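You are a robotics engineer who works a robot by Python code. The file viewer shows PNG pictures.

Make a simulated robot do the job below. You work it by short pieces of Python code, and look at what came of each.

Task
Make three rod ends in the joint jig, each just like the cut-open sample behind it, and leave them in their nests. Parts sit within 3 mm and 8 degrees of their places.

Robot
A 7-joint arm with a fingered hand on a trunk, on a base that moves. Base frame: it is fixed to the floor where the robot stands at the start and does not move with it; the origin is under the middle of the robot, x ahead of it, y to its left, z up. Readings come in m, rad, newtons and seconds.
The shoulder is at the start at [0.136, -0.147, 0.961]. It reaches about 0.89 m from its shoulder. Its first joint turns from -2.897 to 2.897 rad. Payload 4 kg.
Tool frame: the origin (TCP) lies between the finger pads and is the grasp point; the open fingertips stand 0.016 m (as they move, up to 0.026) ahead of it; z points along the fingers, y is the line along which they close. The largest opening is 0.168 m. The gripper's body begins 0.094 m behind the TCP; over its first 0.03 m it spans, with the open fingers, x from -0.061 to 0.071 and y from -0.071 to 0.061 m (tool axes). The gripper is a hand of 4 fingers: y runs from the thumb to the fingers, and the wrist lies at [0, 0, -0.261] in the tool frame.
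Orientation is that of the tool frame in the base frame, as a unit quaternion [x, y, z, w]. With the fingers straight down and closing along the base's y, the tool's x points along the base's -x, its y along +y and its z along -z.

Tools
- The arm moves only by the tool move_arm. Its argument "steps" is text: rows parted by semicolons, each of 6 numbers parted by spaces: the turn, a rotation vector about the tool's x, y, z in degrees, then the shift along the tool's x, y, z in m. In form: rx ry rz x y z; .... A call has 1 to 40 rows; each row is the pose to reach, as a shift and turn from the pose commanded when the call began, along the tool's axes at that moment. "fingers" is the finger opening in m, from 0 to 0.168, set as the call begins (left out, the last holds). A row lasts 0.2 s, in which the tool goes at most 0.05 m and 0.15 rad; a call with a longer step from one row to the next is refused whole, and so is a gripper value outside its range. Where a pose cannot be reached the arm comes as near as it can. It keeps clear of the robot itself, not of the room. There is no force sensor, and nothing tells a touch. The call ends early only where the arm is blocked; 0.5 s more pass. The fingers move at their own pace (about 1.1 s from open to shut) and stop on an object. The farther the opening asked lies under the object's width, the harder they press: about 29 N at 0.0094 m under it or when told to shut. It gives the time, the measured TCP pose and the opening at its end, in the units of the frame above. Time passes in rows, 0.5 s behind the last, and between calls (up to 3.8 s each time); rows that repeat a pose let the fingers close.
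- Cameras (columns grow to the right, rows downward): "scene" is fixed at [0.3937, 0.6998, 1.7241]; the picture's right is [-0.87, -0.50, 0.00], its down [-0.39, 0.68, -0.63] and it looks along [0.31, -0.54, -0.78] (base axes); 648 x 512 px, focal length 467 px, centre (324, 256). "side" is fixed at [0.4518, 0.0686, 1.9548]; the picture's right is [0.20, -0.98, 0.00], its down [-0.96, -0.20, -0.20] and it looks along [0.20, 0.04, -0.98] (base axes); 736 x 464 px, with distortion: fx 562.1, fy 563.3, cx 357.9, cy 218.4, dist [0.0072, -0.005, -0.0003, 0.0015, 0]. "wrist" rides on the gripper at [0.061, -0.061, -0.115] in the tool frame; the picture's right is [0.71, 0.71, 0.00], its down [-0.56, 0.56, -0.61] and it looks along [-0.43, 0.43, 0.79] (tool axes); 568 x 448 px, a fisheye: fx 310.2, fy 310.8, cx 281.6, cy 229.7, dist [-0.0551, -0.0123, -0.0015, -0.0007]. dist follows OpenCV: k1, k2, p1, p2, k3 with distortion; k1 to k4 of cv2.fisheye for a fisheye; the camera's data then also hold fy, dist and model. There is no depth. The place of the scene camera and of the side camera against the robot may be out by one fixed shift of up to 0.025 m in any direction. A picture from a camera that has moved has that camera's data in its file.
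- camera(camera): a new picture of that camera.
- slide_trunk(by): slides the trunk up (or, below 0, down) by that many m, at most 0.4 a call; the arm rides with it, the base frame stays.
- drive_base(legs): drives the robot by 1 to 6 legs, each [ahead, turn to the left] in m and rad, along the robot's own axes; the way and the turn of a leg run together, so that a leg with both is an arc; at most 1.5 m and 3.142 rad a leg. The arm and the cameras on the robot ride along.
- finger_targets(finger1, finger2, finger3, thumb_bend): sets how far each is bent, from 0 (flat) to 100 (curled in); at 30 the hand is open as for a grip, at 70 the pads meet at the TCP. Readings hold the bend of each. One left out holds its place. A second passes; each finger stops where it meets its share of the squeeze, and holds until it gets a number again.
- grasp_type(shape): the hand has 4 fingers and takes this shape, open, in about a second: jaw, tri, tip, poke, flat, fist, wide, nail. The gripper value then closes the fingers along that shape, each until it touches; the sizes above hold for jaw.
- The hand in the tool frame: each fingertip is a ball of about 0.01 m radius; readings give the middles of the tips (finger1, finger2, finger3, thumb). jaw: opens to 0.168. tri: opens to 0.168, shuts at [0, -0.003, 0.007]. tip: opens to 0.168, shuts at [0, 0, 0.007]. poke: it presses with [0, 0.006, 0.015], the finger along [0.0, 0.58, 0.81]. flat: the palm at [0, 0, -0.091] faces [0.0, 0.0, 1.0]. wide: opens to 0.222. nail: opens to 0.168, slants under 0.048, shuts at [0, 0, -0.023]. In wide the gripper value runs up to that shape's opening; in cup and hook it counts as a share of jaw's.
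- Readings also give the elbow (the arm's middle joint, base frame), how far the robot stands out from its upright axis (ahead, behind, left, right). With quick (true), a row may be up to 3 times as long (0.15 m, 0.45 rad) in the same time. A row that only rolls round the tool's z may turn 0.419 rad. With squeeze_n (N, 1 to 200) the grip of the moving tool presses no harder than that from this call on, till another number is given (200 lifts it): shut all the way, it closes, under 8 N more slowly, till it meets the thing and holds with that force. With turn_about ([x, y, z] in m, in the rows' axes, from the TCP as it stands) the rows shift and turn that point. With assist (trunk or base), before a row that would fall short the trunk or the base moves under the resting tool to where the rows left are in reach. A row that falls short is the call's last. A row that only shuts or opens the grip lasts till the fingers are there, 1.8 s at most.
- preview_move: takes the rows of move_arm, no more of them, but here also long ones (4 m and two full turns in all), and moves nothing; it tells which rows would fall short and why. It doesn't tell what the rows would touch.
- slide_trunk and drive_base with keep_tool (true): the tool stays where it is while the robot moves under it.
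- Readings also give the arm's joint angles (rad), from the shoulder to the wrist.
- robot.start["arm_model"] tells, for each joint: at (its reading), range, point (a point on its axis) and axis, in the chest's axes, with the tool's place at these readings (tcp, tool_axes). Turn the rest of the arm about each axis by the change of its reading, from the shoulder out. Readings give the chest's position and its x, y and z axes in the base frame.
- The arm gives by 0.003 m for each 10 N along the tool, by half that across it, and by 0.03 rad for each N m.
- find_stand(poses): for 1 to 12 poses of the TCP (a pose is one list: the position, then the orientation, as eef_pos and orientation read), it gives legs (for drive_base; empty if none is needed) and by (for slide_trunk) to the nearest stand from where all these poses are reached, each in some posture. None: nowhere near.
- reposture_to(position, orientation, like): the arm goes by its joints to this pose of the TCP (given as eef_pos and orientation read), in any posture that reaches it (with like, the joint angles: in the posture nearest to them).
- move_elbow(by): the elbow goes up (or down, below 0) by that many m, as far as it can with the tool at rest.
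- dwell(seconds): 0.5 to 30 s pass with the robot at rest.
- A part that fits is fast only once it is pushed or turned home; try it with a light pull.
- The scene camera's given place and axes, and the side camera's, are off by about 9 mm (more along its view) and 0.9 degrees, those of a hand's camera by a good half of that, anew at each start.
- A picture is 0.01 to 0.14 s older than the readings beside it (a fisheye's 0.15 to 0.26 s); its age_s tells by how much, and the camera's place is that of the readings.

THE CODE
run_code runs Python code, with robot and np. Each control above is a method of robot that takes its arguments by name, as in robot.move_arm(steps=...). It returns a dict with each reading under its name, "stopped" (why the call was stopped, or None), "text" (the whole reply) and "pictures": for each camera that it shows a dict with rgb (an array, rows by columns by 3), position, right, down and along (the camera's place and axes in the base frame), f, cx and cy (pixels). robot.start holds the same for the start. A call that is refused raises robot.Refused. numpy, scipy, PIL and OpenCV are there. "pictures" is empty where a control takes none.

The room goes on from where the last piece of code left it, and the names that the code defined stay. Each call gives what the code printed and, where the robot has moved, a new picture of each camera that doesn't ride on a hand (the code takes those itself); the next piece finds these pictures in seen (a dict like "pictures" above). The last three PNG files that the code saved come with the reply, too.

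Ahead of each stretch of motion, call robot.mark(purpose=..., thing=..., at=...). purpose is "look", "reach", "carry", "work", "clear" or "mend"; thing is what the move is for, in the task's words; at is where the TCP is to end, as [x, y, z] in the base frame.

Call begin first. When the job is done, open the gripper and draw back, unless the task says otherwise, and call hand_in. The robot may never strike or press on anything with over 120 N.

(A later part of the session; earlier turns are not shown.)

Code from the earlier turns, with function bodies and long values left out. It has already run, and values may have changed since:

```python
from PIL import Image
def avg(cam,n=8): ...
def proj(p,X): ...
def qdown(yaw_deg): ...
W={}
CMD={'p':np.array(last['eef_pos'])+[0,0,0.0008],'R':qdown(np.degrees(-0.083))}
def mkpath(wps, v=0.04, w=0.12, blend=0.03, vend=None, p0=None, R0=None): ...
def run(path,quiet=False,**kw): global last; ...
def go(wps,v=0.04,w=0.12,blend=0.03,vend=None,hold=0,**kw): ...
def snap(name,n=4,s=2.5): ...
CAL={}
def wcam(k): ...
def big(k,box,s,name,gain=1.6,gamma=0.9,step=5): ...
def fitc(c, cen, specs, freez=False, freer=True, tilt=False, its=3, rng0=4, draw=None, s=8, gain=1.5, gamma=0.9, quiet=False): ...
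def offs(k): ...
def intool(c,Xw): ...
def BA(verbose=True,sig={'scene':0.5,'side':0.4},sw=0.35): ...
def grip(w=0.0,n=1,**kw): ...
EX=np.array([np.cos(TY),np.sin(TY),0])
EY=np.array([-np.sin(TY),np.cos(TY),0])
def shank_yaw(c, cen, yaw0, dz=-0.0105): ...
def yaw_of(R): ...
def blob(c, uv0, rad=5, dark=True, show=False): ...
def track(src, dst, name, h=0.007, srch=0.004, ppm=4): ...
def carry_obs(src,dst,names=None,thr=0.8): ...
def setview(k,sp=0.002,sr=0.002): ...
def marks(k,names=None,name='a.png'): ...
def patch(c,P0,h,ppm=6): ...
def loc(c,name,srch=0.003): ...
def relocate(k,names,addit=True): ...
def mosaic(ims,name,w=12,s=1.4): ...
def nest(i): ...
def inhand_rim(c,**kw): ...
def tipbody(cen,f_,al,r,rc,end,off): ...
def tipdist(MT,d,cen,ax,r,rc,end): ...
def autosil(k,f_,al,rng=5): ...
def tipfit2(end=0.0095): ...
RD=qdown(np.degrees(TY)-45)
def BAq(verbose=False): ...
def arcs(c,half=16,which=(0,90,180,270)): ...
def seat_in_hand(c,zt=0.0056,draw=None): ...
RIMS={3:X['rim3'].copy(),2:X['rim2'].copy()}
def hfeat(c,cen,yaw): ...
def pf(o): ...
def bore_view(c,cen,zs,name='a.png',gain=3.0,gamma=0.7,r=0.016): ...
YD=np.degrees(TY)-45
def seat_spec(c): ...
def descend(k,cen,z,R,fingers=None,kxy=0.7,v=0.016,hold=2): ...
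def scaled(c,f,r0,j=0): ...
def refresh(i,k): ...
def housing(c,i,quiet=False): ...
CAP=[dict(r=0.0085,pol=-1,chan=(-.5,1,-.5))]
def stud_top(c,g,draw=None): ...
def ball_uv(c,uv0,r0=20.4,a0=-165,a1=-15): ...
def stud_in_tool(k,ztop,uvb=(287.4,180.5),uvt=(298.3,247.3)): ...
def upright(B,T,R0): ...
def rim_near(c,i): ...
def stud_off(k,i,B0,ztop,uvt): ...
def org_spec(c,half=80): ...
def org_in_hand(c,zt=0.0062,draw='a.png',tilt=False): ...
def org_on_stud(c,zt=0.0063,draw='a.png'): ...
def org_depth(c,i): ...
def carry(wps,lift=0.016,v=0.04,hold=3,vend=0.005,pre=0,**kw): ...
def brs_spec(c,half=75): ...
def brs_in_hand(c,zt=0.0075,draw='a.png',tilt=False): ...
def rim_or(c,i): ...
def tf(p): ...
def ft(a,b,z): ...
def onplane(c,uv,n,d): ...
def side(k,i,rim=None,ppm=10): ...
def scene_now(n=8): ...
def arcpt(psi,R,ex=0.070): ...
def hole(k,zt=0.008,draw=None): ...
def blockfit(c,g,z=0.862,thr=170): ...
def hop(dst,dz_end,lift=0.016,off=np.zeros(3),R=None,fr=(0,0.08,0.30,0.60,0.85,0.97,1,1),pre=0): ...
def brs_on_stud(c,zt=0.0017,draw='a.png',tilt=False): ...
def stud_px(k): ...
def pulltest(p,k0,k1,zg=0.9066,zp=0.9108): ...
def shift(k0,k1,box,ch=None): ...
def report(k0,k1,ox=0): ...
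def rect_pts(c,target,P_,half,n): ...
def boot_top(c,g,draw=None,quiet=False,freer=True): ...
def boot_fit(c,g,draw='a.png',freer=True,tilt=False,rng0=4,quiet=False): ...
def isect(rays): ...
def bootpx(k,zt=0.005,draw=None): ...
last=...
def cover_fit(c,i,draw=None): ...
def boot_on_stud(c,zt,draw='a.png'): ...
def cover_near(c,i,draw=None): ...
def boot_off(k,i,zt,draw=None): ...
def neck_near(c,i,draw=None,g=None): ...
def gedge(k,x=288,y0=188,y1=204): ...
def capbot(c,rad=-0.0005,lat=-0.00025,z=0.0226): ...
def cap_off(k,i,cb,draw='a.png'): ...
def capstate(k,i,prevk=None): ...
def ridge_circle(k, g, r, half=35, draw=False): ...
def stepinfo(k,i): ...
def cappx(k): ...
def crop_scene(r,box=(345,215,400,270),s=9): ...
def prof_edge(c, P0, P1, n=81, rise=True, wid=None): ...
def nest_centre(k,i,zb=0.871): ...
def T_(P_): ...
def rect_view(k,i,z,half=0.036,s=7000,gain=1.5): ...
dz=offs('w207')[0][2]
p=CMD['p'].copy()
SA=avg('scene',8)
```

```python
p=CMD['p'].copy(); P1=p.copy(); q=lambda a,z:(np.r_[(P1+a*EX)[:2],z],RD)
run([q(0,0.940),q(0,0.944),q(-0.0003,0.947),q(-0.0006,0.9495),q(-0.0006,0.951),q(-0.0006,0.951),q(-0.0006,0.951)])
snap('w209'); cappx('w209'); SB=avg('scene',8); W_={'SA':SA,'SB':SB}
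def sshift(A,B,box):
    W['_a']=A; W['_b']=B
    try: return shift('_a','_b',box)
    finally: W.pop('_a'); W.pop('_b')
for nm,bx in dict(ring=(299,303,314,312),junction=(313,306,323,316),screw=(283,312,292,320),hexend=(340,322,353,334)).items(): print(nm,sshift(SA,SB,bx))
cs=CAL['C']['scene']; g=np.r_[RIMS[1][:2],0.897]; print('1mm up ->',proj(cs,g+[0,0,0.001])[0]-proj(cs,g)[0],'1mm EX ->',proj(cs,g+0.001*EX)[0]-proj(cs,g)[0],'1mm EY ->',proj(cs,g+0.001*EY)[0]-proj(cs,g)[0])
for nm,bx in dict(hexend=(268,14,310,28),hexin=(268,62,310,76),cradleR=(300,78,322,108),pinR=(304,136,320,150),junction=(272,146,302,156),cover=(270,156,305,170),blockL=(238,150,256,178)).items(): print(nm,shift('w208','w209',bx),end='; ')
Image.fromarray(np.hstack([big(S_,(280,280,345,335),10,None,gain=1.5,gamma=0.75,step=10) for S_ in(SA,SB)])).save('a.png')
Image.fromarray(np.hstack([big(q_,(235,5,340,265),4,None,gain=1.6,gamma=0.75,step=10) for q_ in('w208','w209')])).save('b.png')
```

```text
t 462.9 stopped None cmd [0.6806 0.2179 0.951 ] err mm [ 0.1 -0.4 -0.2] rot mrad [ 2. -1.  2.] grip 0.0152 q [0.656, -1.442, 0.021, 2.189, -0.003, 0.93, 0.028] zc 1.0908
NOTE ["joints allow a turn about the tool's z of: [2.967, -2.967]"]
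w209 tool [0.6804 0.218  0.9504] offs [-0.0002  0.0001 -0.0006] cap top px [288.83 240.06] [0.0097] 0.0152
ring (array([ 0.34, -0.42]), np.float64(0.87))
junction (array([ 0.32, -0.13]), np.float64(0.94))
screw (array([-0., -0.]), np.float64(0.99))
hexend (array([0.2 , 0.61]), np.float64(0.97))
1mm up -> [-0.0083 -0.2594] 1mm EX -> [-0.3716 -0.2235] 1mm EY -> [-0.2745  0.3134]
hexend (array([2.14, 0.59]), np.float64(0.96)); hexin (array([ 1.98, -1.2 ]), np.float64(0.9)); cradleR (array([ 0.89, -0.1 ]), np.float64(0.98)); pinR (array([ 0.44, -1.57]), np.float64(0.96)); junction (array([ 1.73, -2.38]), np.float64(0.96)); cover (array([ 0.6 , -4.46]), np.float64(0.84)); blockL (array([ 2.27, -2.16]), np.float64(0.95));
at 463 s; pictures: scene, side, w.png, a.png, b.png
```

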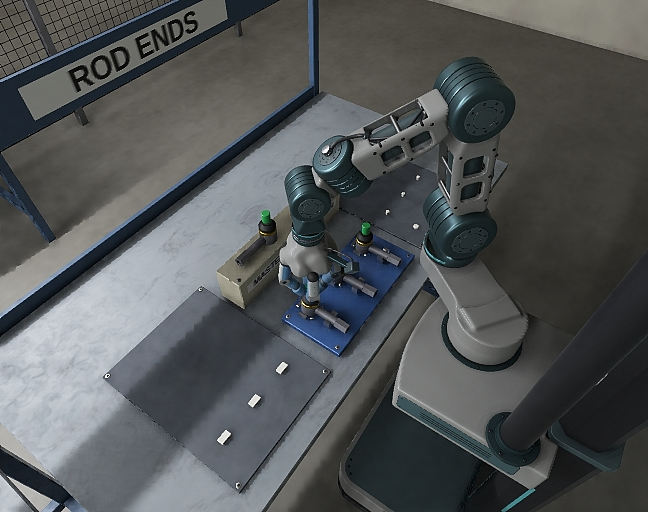

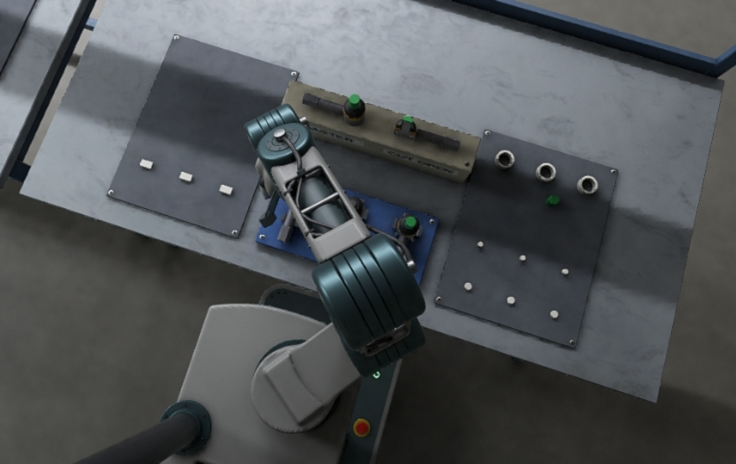

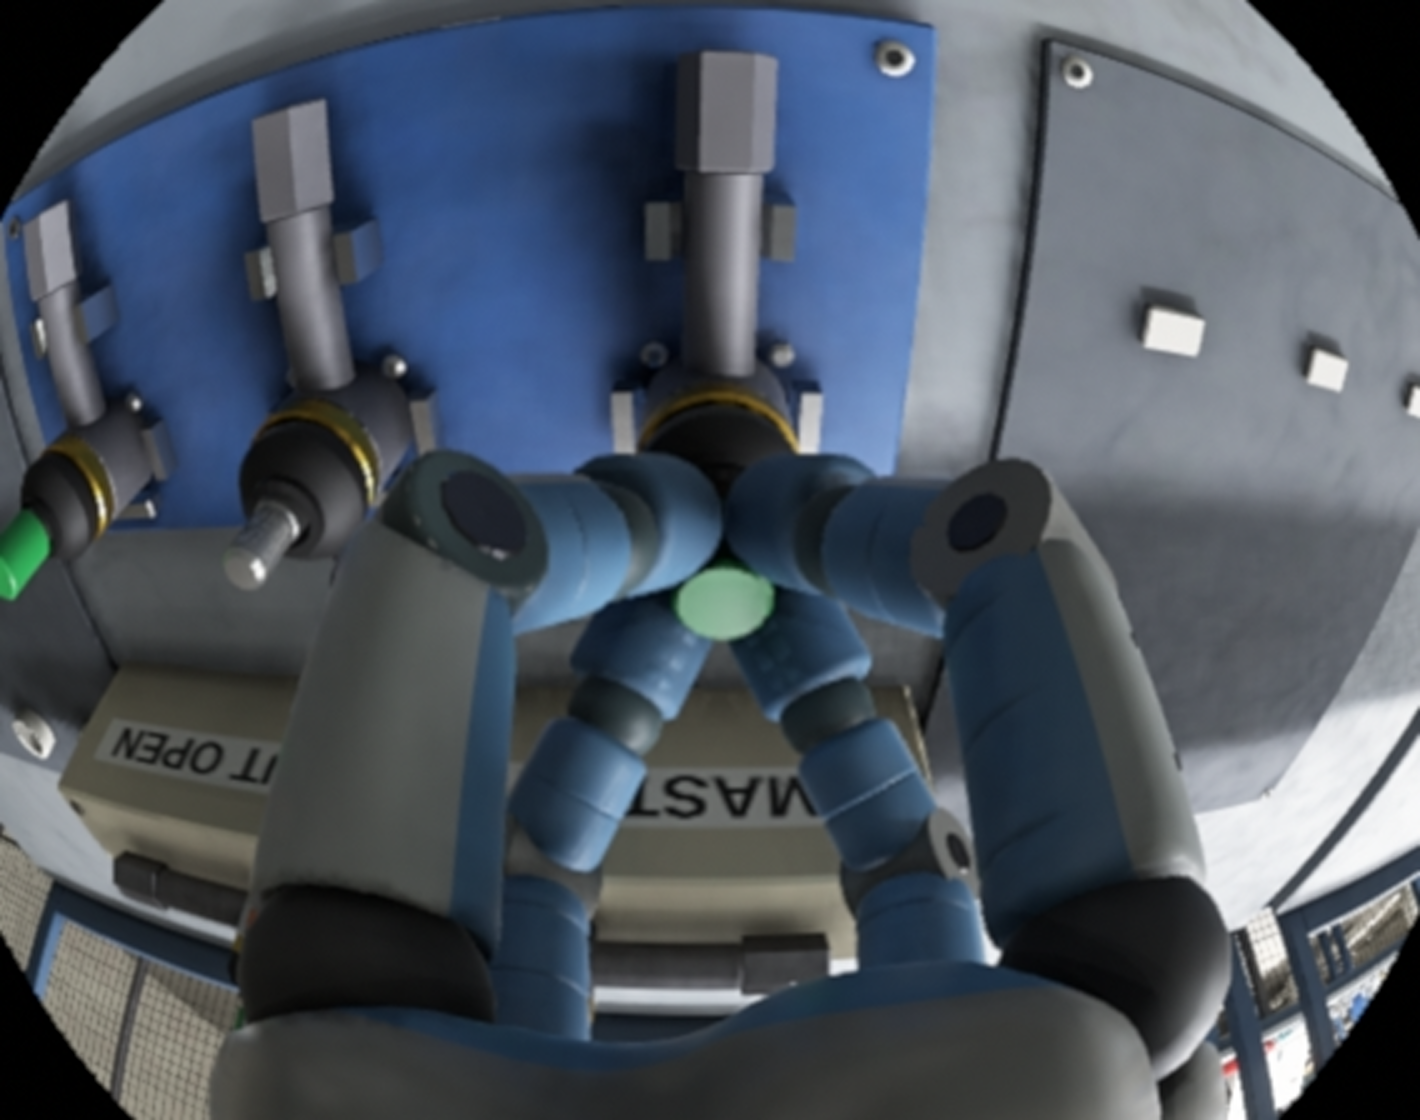

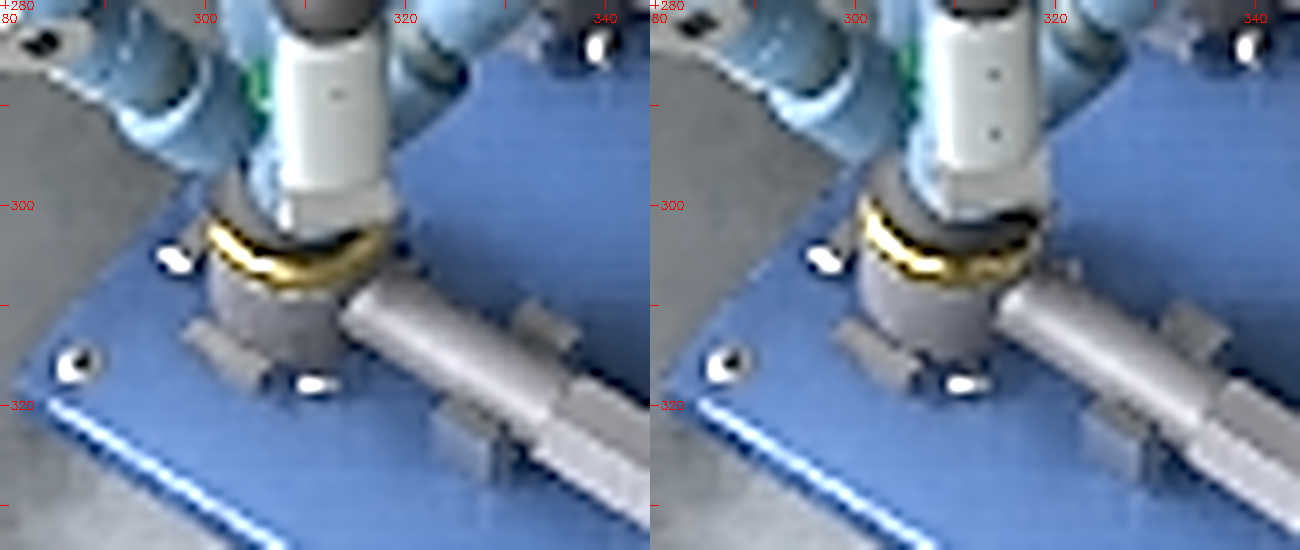

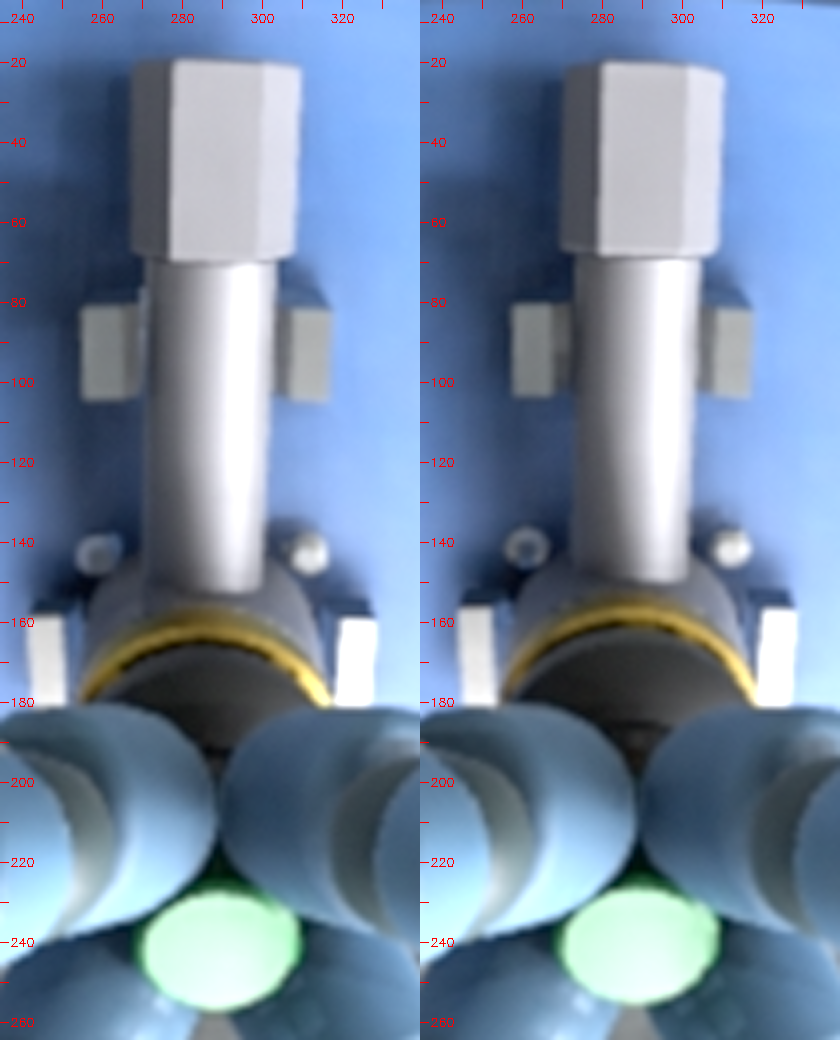

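```python
run([q(-0.0006,0.949),q(-0.0005,0.947),q(-0.0003,0.945),q(-0.0003,0.9435),q(-0.0003,0.9432),q(-0.0003,0.9432)])
snap('w210'); cappx('w210'); SC=avg('scene',8)
for nm,bx in dict(ring=(299,303,314,312),junction=(313,306,323,316),screw=(283,312,292,320),hexend=(340,322,353,334)).items(): print(nm,sshift(SA,SC,bx))
for nm,bx in dict(hexend=(268,14,310,28),hexin=(268,62,310,76),cradleR=(300,78,322,108),pinR=(304,136,320,150),junction=(272,146,302,156),cover=(270,156,305,170),blockL=(238,150,256,178)).items(): print(nm,shift('w208','w210',bx),end='; ')
Image.fromarray(np.hstack([big(q_,(235,5,340,265),4,None,gain=1.6,gamma=0.75,step=10) for q_ in('w208','w210')])).save('b.png')
```

```text
t 464.2 stopped None cmd [0.6809 0.2179 0.9432] err mm [-0.   1.2  1.5] rot mrad [ 2. -1.  2.] grip 0.0152 q [0.653, -1.438, 0.035, 2.194, -0.003, 0.911, 0.028] zc 1.0909
NOTE ["joints allow a turn about the tool's z of: [2.967, -2.967]"]
w210 tool [0.6811 0.2185 0.9447] offs [0.0002 0.0006 0.0015] cap top px [290.29 241.69] [0.0092] 0.0152
ring (array([-0.07, -0.04]), np.float64(0.96))
junction (array([0.28, 0.11]), np.float64(0.97))
screw (array([-0.,  0.]), np.float64(1.0))
hexend (array([0.08, 0.12]), np.float64(0.98))
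hexend (array([ 0.83, -0.3 ]), np.float64(0.99)); hexin (array([ 0.73, -0.5 ]), np.float64(0.96)); cradleR (array([0.35, 0.04]), np.float64(0.97)); pinR (array([ 0.45, -0.24]), np.float64(0.95)); junction (array([ 0.68, -0.96]), np.float64(0.98)); cover (array([ 0.47, -1.2 ]), np.float64(0.93)); blockL (array([ 0.55, -0.5 ]), np.float64(0.97));
at 464 s; pictures: scene, side, w.png, b.png
```

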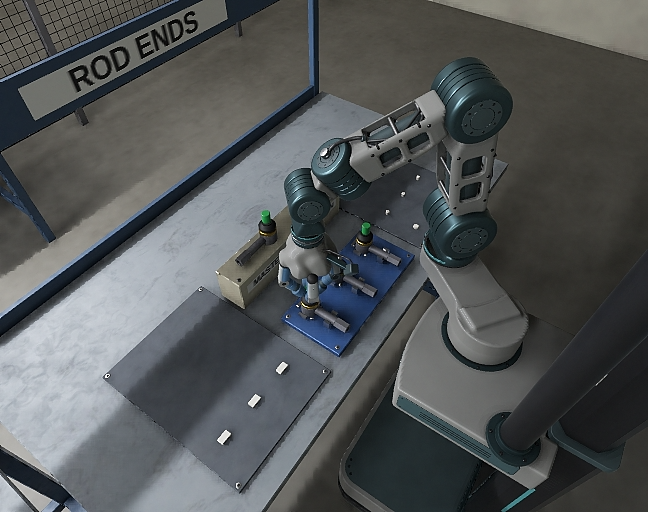

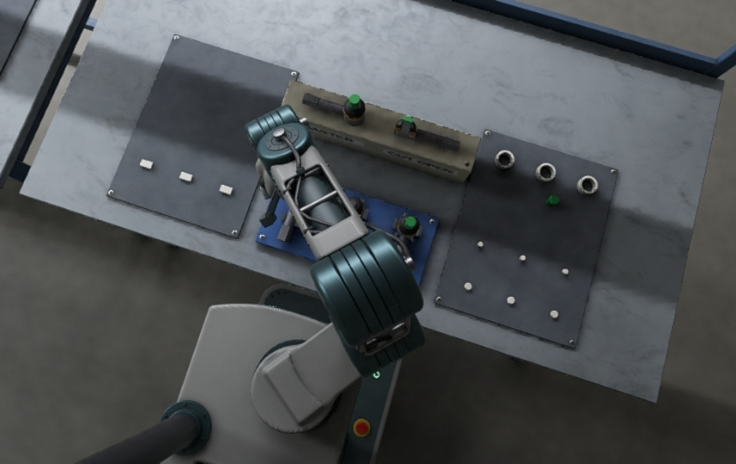

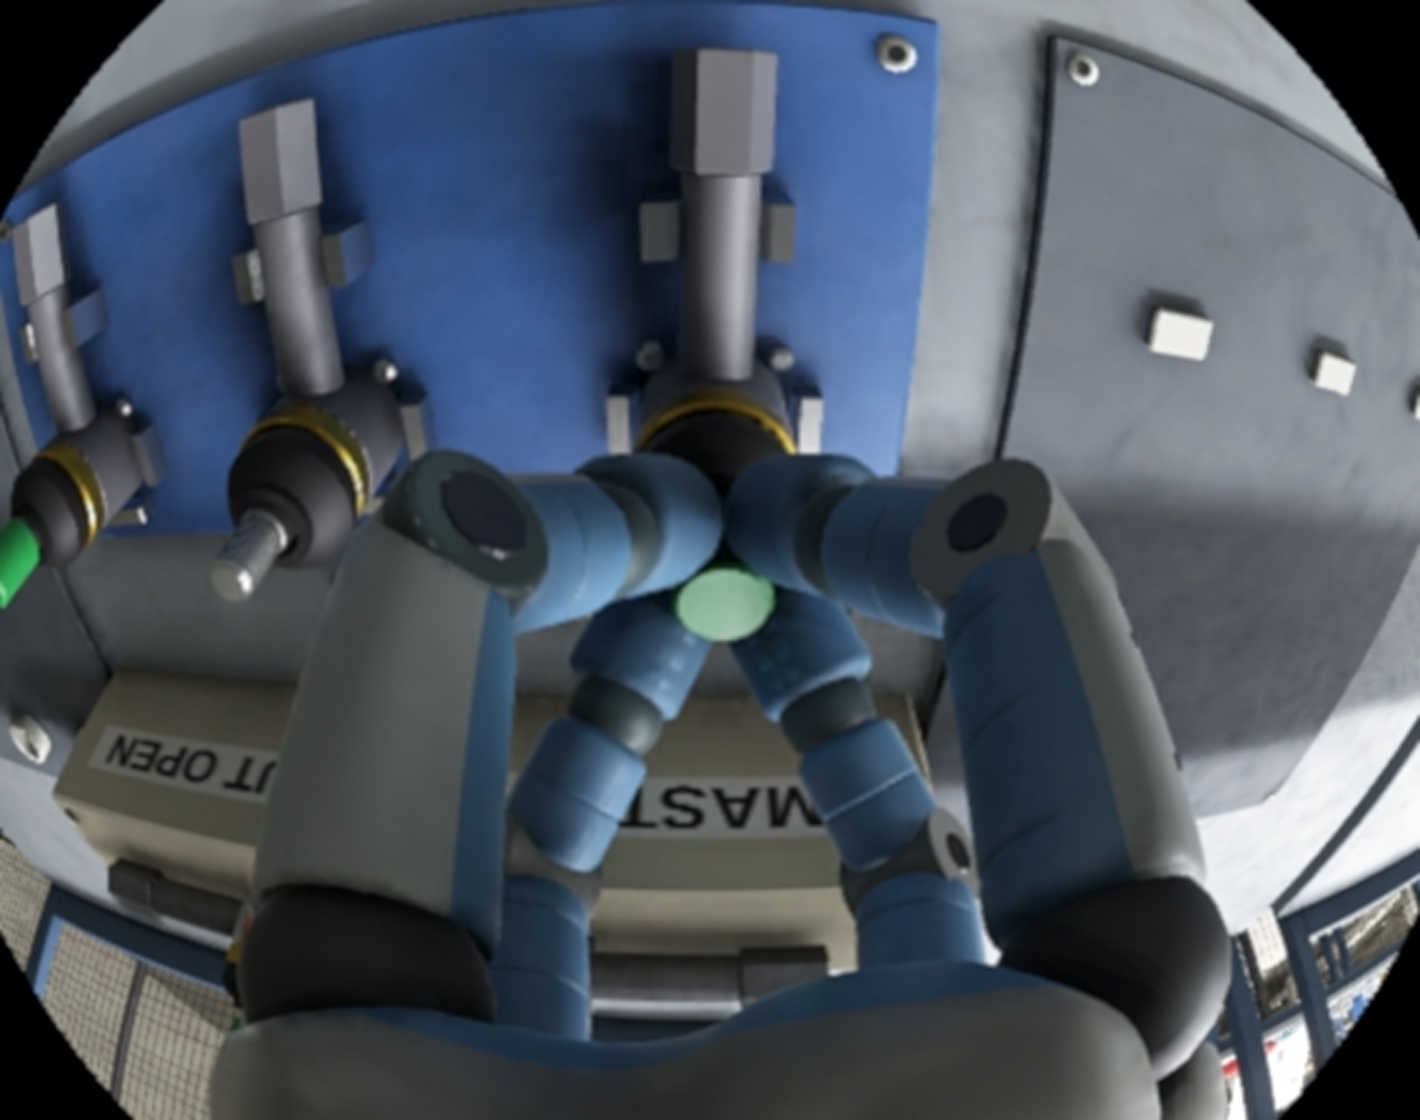

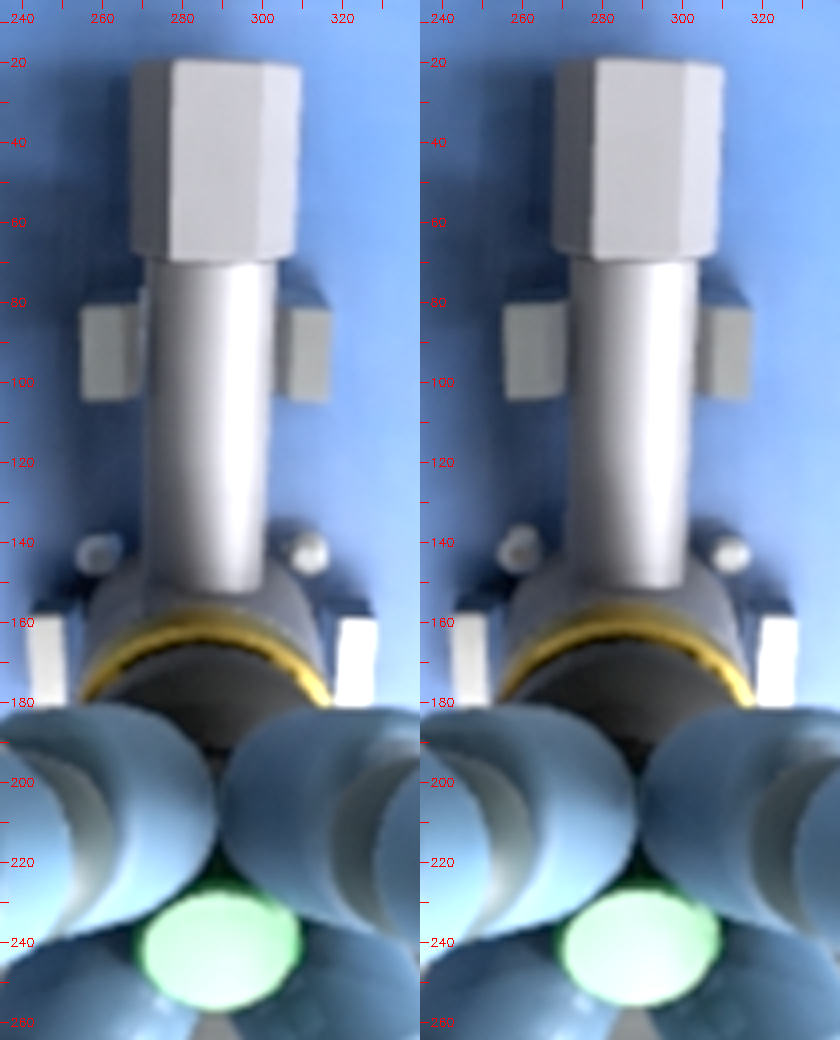

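```python
p=CMD['p'].copy()
robot.mark(purpose='clear',thing='green cap',at=[float(p[0]),float(p[1]),0.985])
path=[(p+[0,0,0.0008],RD),(p+[0,0,0.0015],RD)]
path+=mkpath([(np.r_[p[:2],0.985],RD)],v=0.02,vend=0.010,p0=path[-1][0],R0=RD)
run(path,fingers=0.032,squeeze_n=10)
snap('w211')
c3=np.array([0.7705,-0.2705,0.8783]); R18=qdown(YD+18)
robot.mark(purpose='reach',thing='green cap',at=[float(c3[0]),float(c3[1]),0.8778])
go([(np.r_[0.672,0.10,0.992],RD),(np.r_[0.69,-0.11,0.990],qdown(YD+8)),(np.r_[c3[:2],0.945],R18),(np.r_[c3[:2],0.908],R18)],v=0.045,vend=0.005,blend=0.03,hold=2)
snap('w212'); c=wcam('w212'); fc=fitc(c,c3,CAP,rng0=6,its=4,draw='a.png',s=10); print(offs('w212')[0])
Image.fromarray(big('w211',(225,5,350,230),5,None,gain=1.6,gamma=0.75,step=10)).save('b.png')
```

```text
t 466.4 stopped None cmd [0.6809 0.2179 0.985 ] err mm [-0.8  0.2  1.2] rot mrad [ 4. -2.  2.] grip 0.0321 q [0.642, -1.428, -0.052, 2.129, -0.005, 1.061, 0.03] zc 1.0908
NOTE ["joints allow a turn about the tool's z of: [2.967, -2.967]"]
t 470.5 stopped None cmd [ 0.7705 -0.2705  0.908 ] err mm [2.6 0.3 0.3] rot mrad [-2. -1.  5.] grip 0.0321 q [1.145, -0.646, 0.663, 1.414, 0.003, 1.061, -1.58] zc 1.0908
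NOTE ["joints allow a turn about the tool's z of: [4.712, -1.396]"]
centre [ 0.7724 -0.2693  0.8783] r mm [8.95] tilt deg [-0.  0.] n 63 inl 41 med 0.37
[ 0.0028  0.0009 -0.0005]
at 471 s; pictures: scene, side, w.png, a.png, b.png
```

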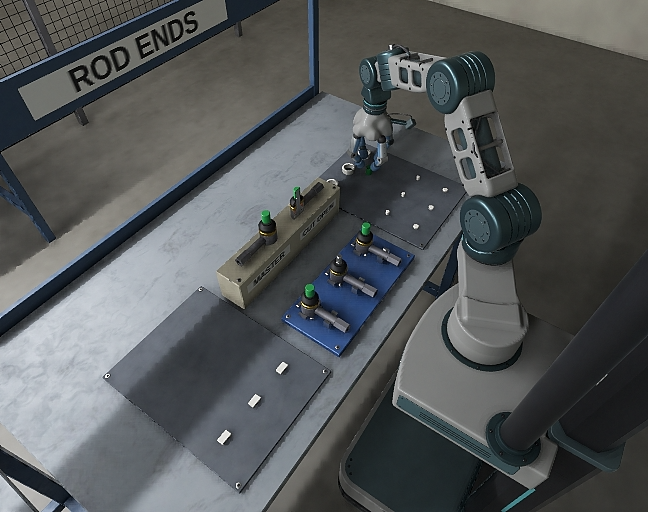

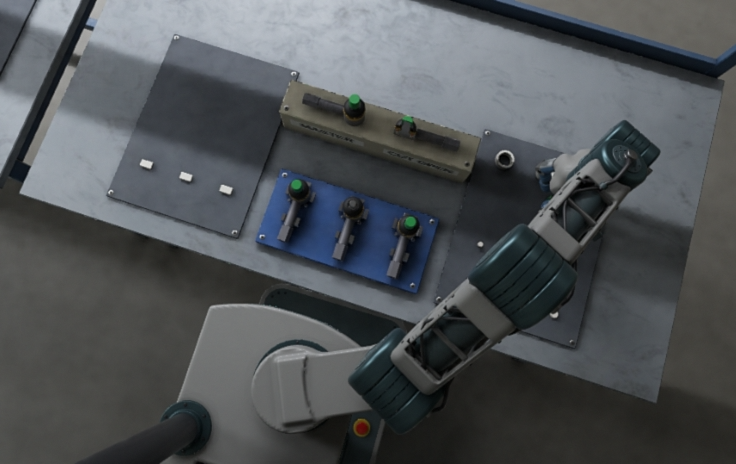

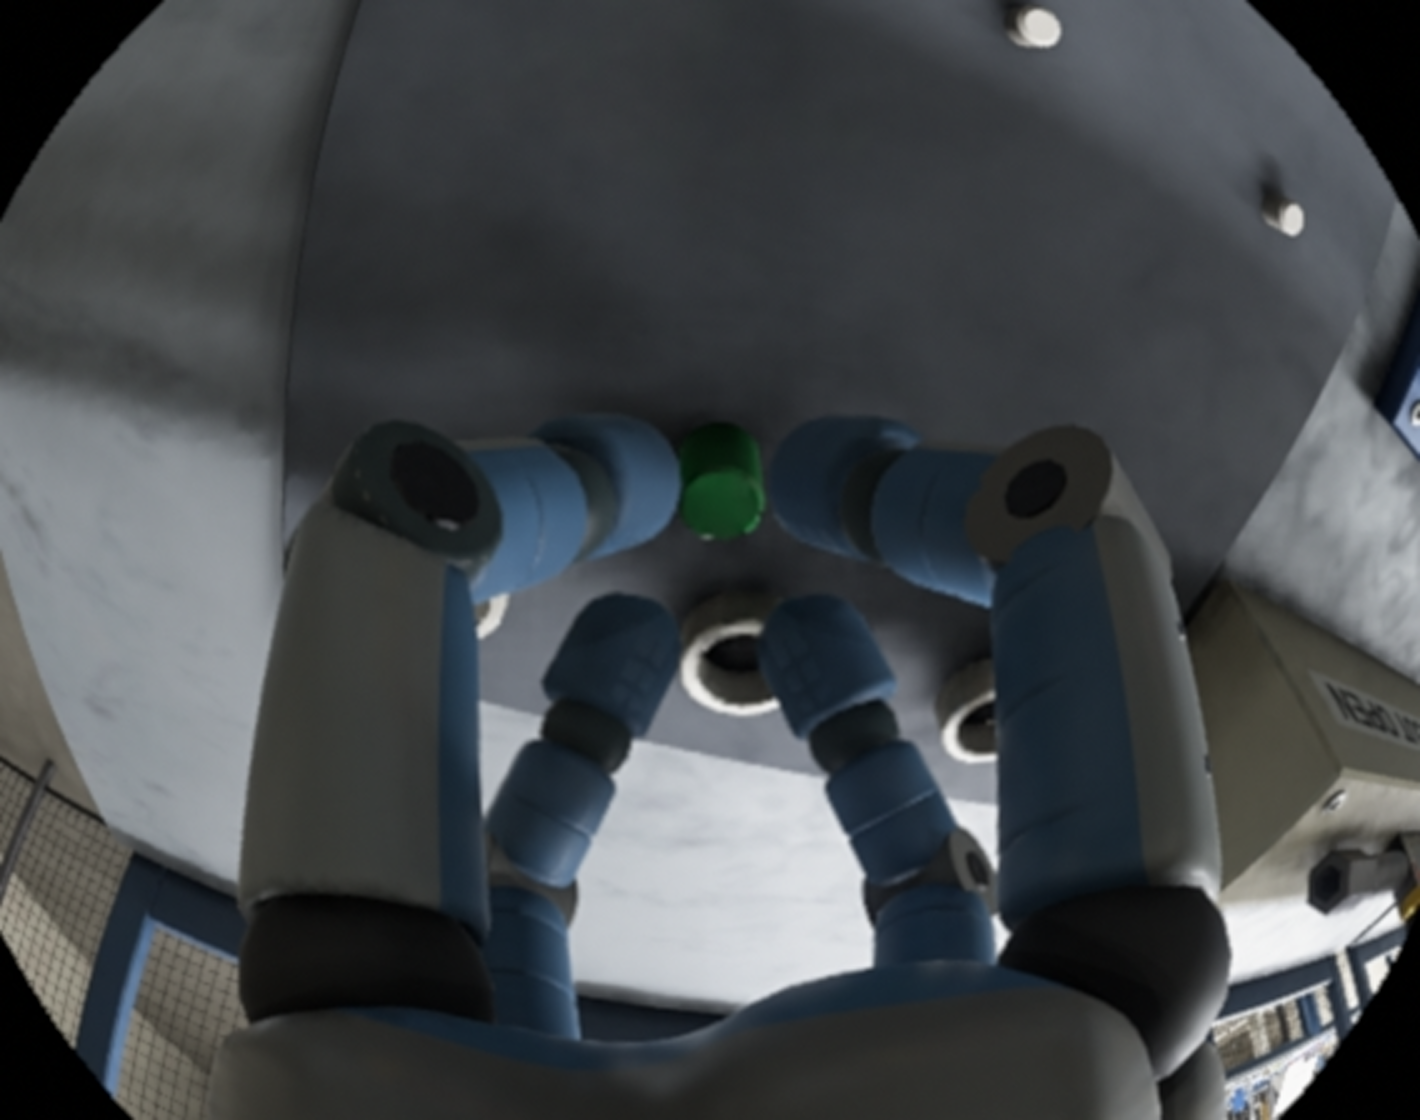

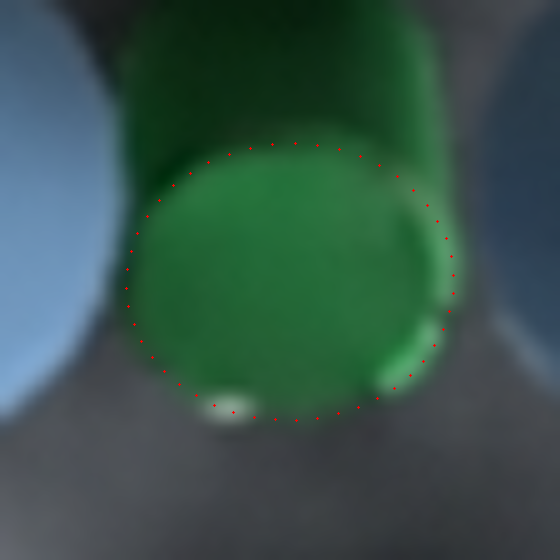

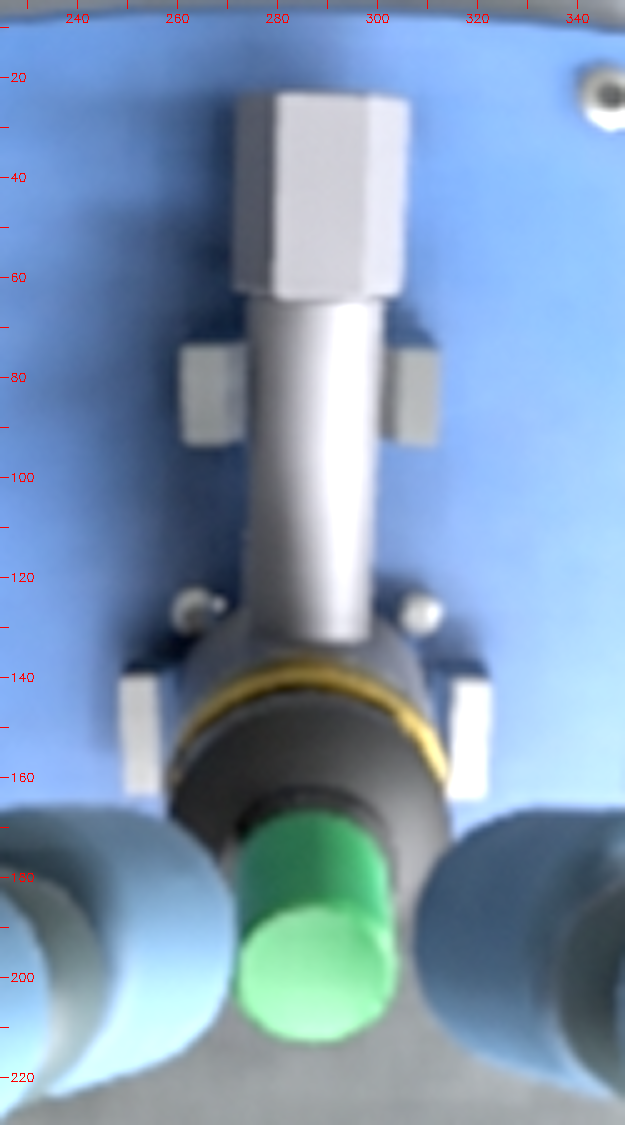

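```python
descend('w212',fc['cen'],0.8780,R18,hold=2,kxy=0.8)
snap('w213'); c=wcam('w213'); fc2=fitc(c,fc['cen'],CAP,rng0=5,its=4,draw='a.png',s=10); print((intool(c,fc2['cen'])*1000).round(2),proj(c,fc2['cen']),last['fingertips'],c['tool'][0],gedge('w213',289))
```

```text
t 472.0 stopped None cmd [ 0.7702 -0.27    0.878 ] err mm [2.  0.5 0.7] rot mrad [-2.  1.  3.] grip 0.0321 q [1.147, -0.646, 0.712, 1.438, 0.003, 0.99, -1.58] zc 1.0908
NOTE ["joints allow a turn about the tool's z of: [4.712, -1.396]"]
centre [ 0.7712 -0.2699  0.8783] r mm [8.72] tilt deg [-0.  0.] n 57 inl 44 med 0.22
[ 0.96 -0.86 -0.24] [[288.6773 234.9168]] [[0.0258, 0.0006, 0.0062], [0.0002, 0.0251, 0.0059], [-0.0246, -0.0005, 0.0062], [-0.0007, -0.0253, 0.0067]] [ 0.7724 -0.2697  0.8781] 193.86970656051523
at 472 s; pictures: scene, side, w.png, a.png
```

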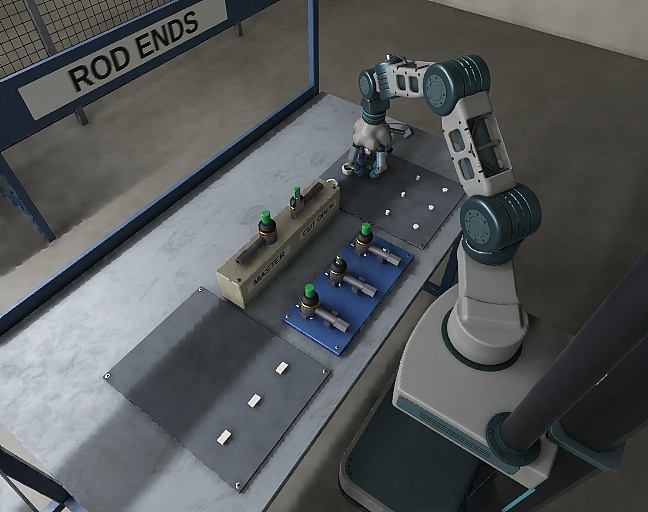

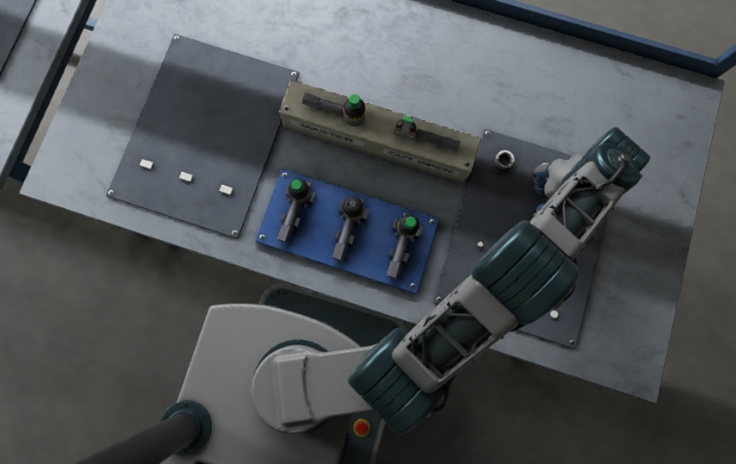

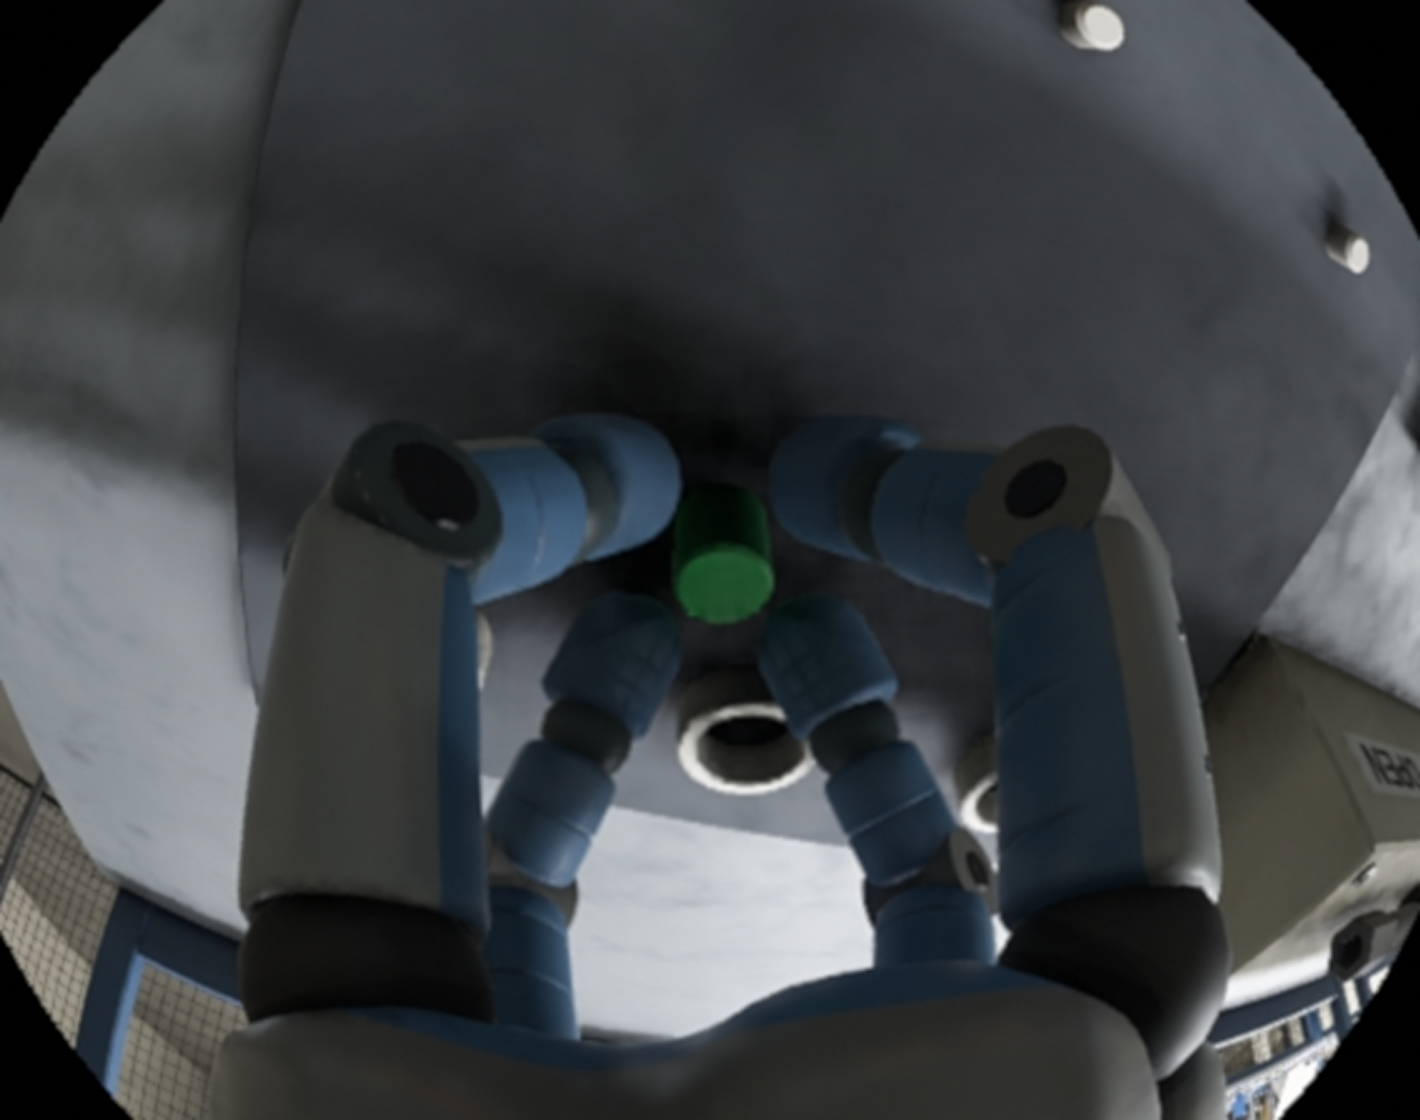

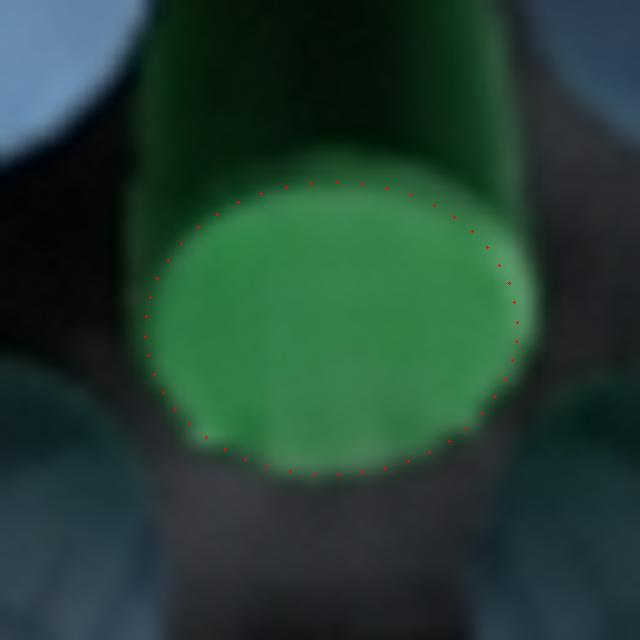

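```python
grip(0,n=3,squeeze_n=10)
snap('w214'); f_=cappx('w214')
ok=0.012<last['grip_width']<0.020 and np.linalg.norm(proj(wcam('w214'),f_['cen'])[0]-[288.1,237.3])<3.5
print(ok)
if ok:
    n2=RIMS[2][:2]+[-0.0005,0]
    robot.mark(purpose='carry',thing='green cap',at=[float(n2[0]),float(n2[1]),0.945])
    p=CMD['p'].copy()
    carry([(np.r_[p[:2]+[-0.01,0.008],0.935],qdown(YD+16)),(np.r_[0.680,-0.11,1.003],qdown(YD+5)),(np.r_[n2,1.012],RD),(np.r_[n2,1.003],RD)],v=0.045,hold=3)
    snap('w215'); cappx('w215'); print(gedge('w215')); c=wcam('w215')
    st=stud_top(c,np.r_[n2,0.9433],draw='a.png'); print(st,c['tool'][0],last['fingertips'])
    Image.fromarray(np.hstack([big(k,(240,110,340,265),6,None,gain=1.6,gamma=0.75,step=10) for k in('w187','w215')])).save('b.png')
```

```text
t 473.4 stopped None cmd [ 0.7702 -0.27    0.878 ] err mm [2.1 0.5 0.8] rot mrad [-2.  1.  5.] grip 0.0134 q [1.147, -0.646, 0.712, 1.438, 0.003, 0.99, -1.58] zc 1.0908
NOTE ["joints allow a turn about the tool's z of: [4.712, -1.396]"]
tips [[0.015, -0.0001, 0.0055], [-0.0001, 0.0176, 0.0058], [-0.0159, -0.0005, 0.0056], [-0.0001, -0.0148, 0.005]] [67.0, 66.0, 67.0, 68.0]
w214 tool [ 0.7725 -0.2697  0.8782] offs [0.0023 0.0003 0.0002] cap top px [290.14 239.39] [0.0086] 0.0134
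True
t 478.1 stopped None cmd [0.6692 0.1097 1.003 ] err mm [0.1 0.8 1. ] rot mrad [-4.  2.  4.] grip 0.0139 q [0.796, -1.29, -0.227, 2.238, 0.005, 1.131, -0.274] zc 1.0905
NOTE ["joints allow a turn about the tool's z of: [3.316, -2.618]"]
w215 tool [0.6699 0.1106 1.0037] offs [0.0007 0.0009 0.0007] cap top px [291.03 240.81] [0.0091] 0.0139
199.37668076921432
centre [0.6683 0.1094 0.9425] r mm [5.8] tilt deg [-0. -0.] n 38 inl 37 med 0.18
stud top in tool [ 0.1 -1.7 61.2]
[0.6683 0.1094 0.9433] [0.6699 0.1106 1.0037] [[0.0147, 0.0, 0.0072], [-0.0001, 0.0176, 0.0058], [-0.0163, -0.0007, 0.0065], [-0.0001, -0.0148, 0.005]]
at 478 s; pictures: scene, side, w.png, a.png, b.png
```

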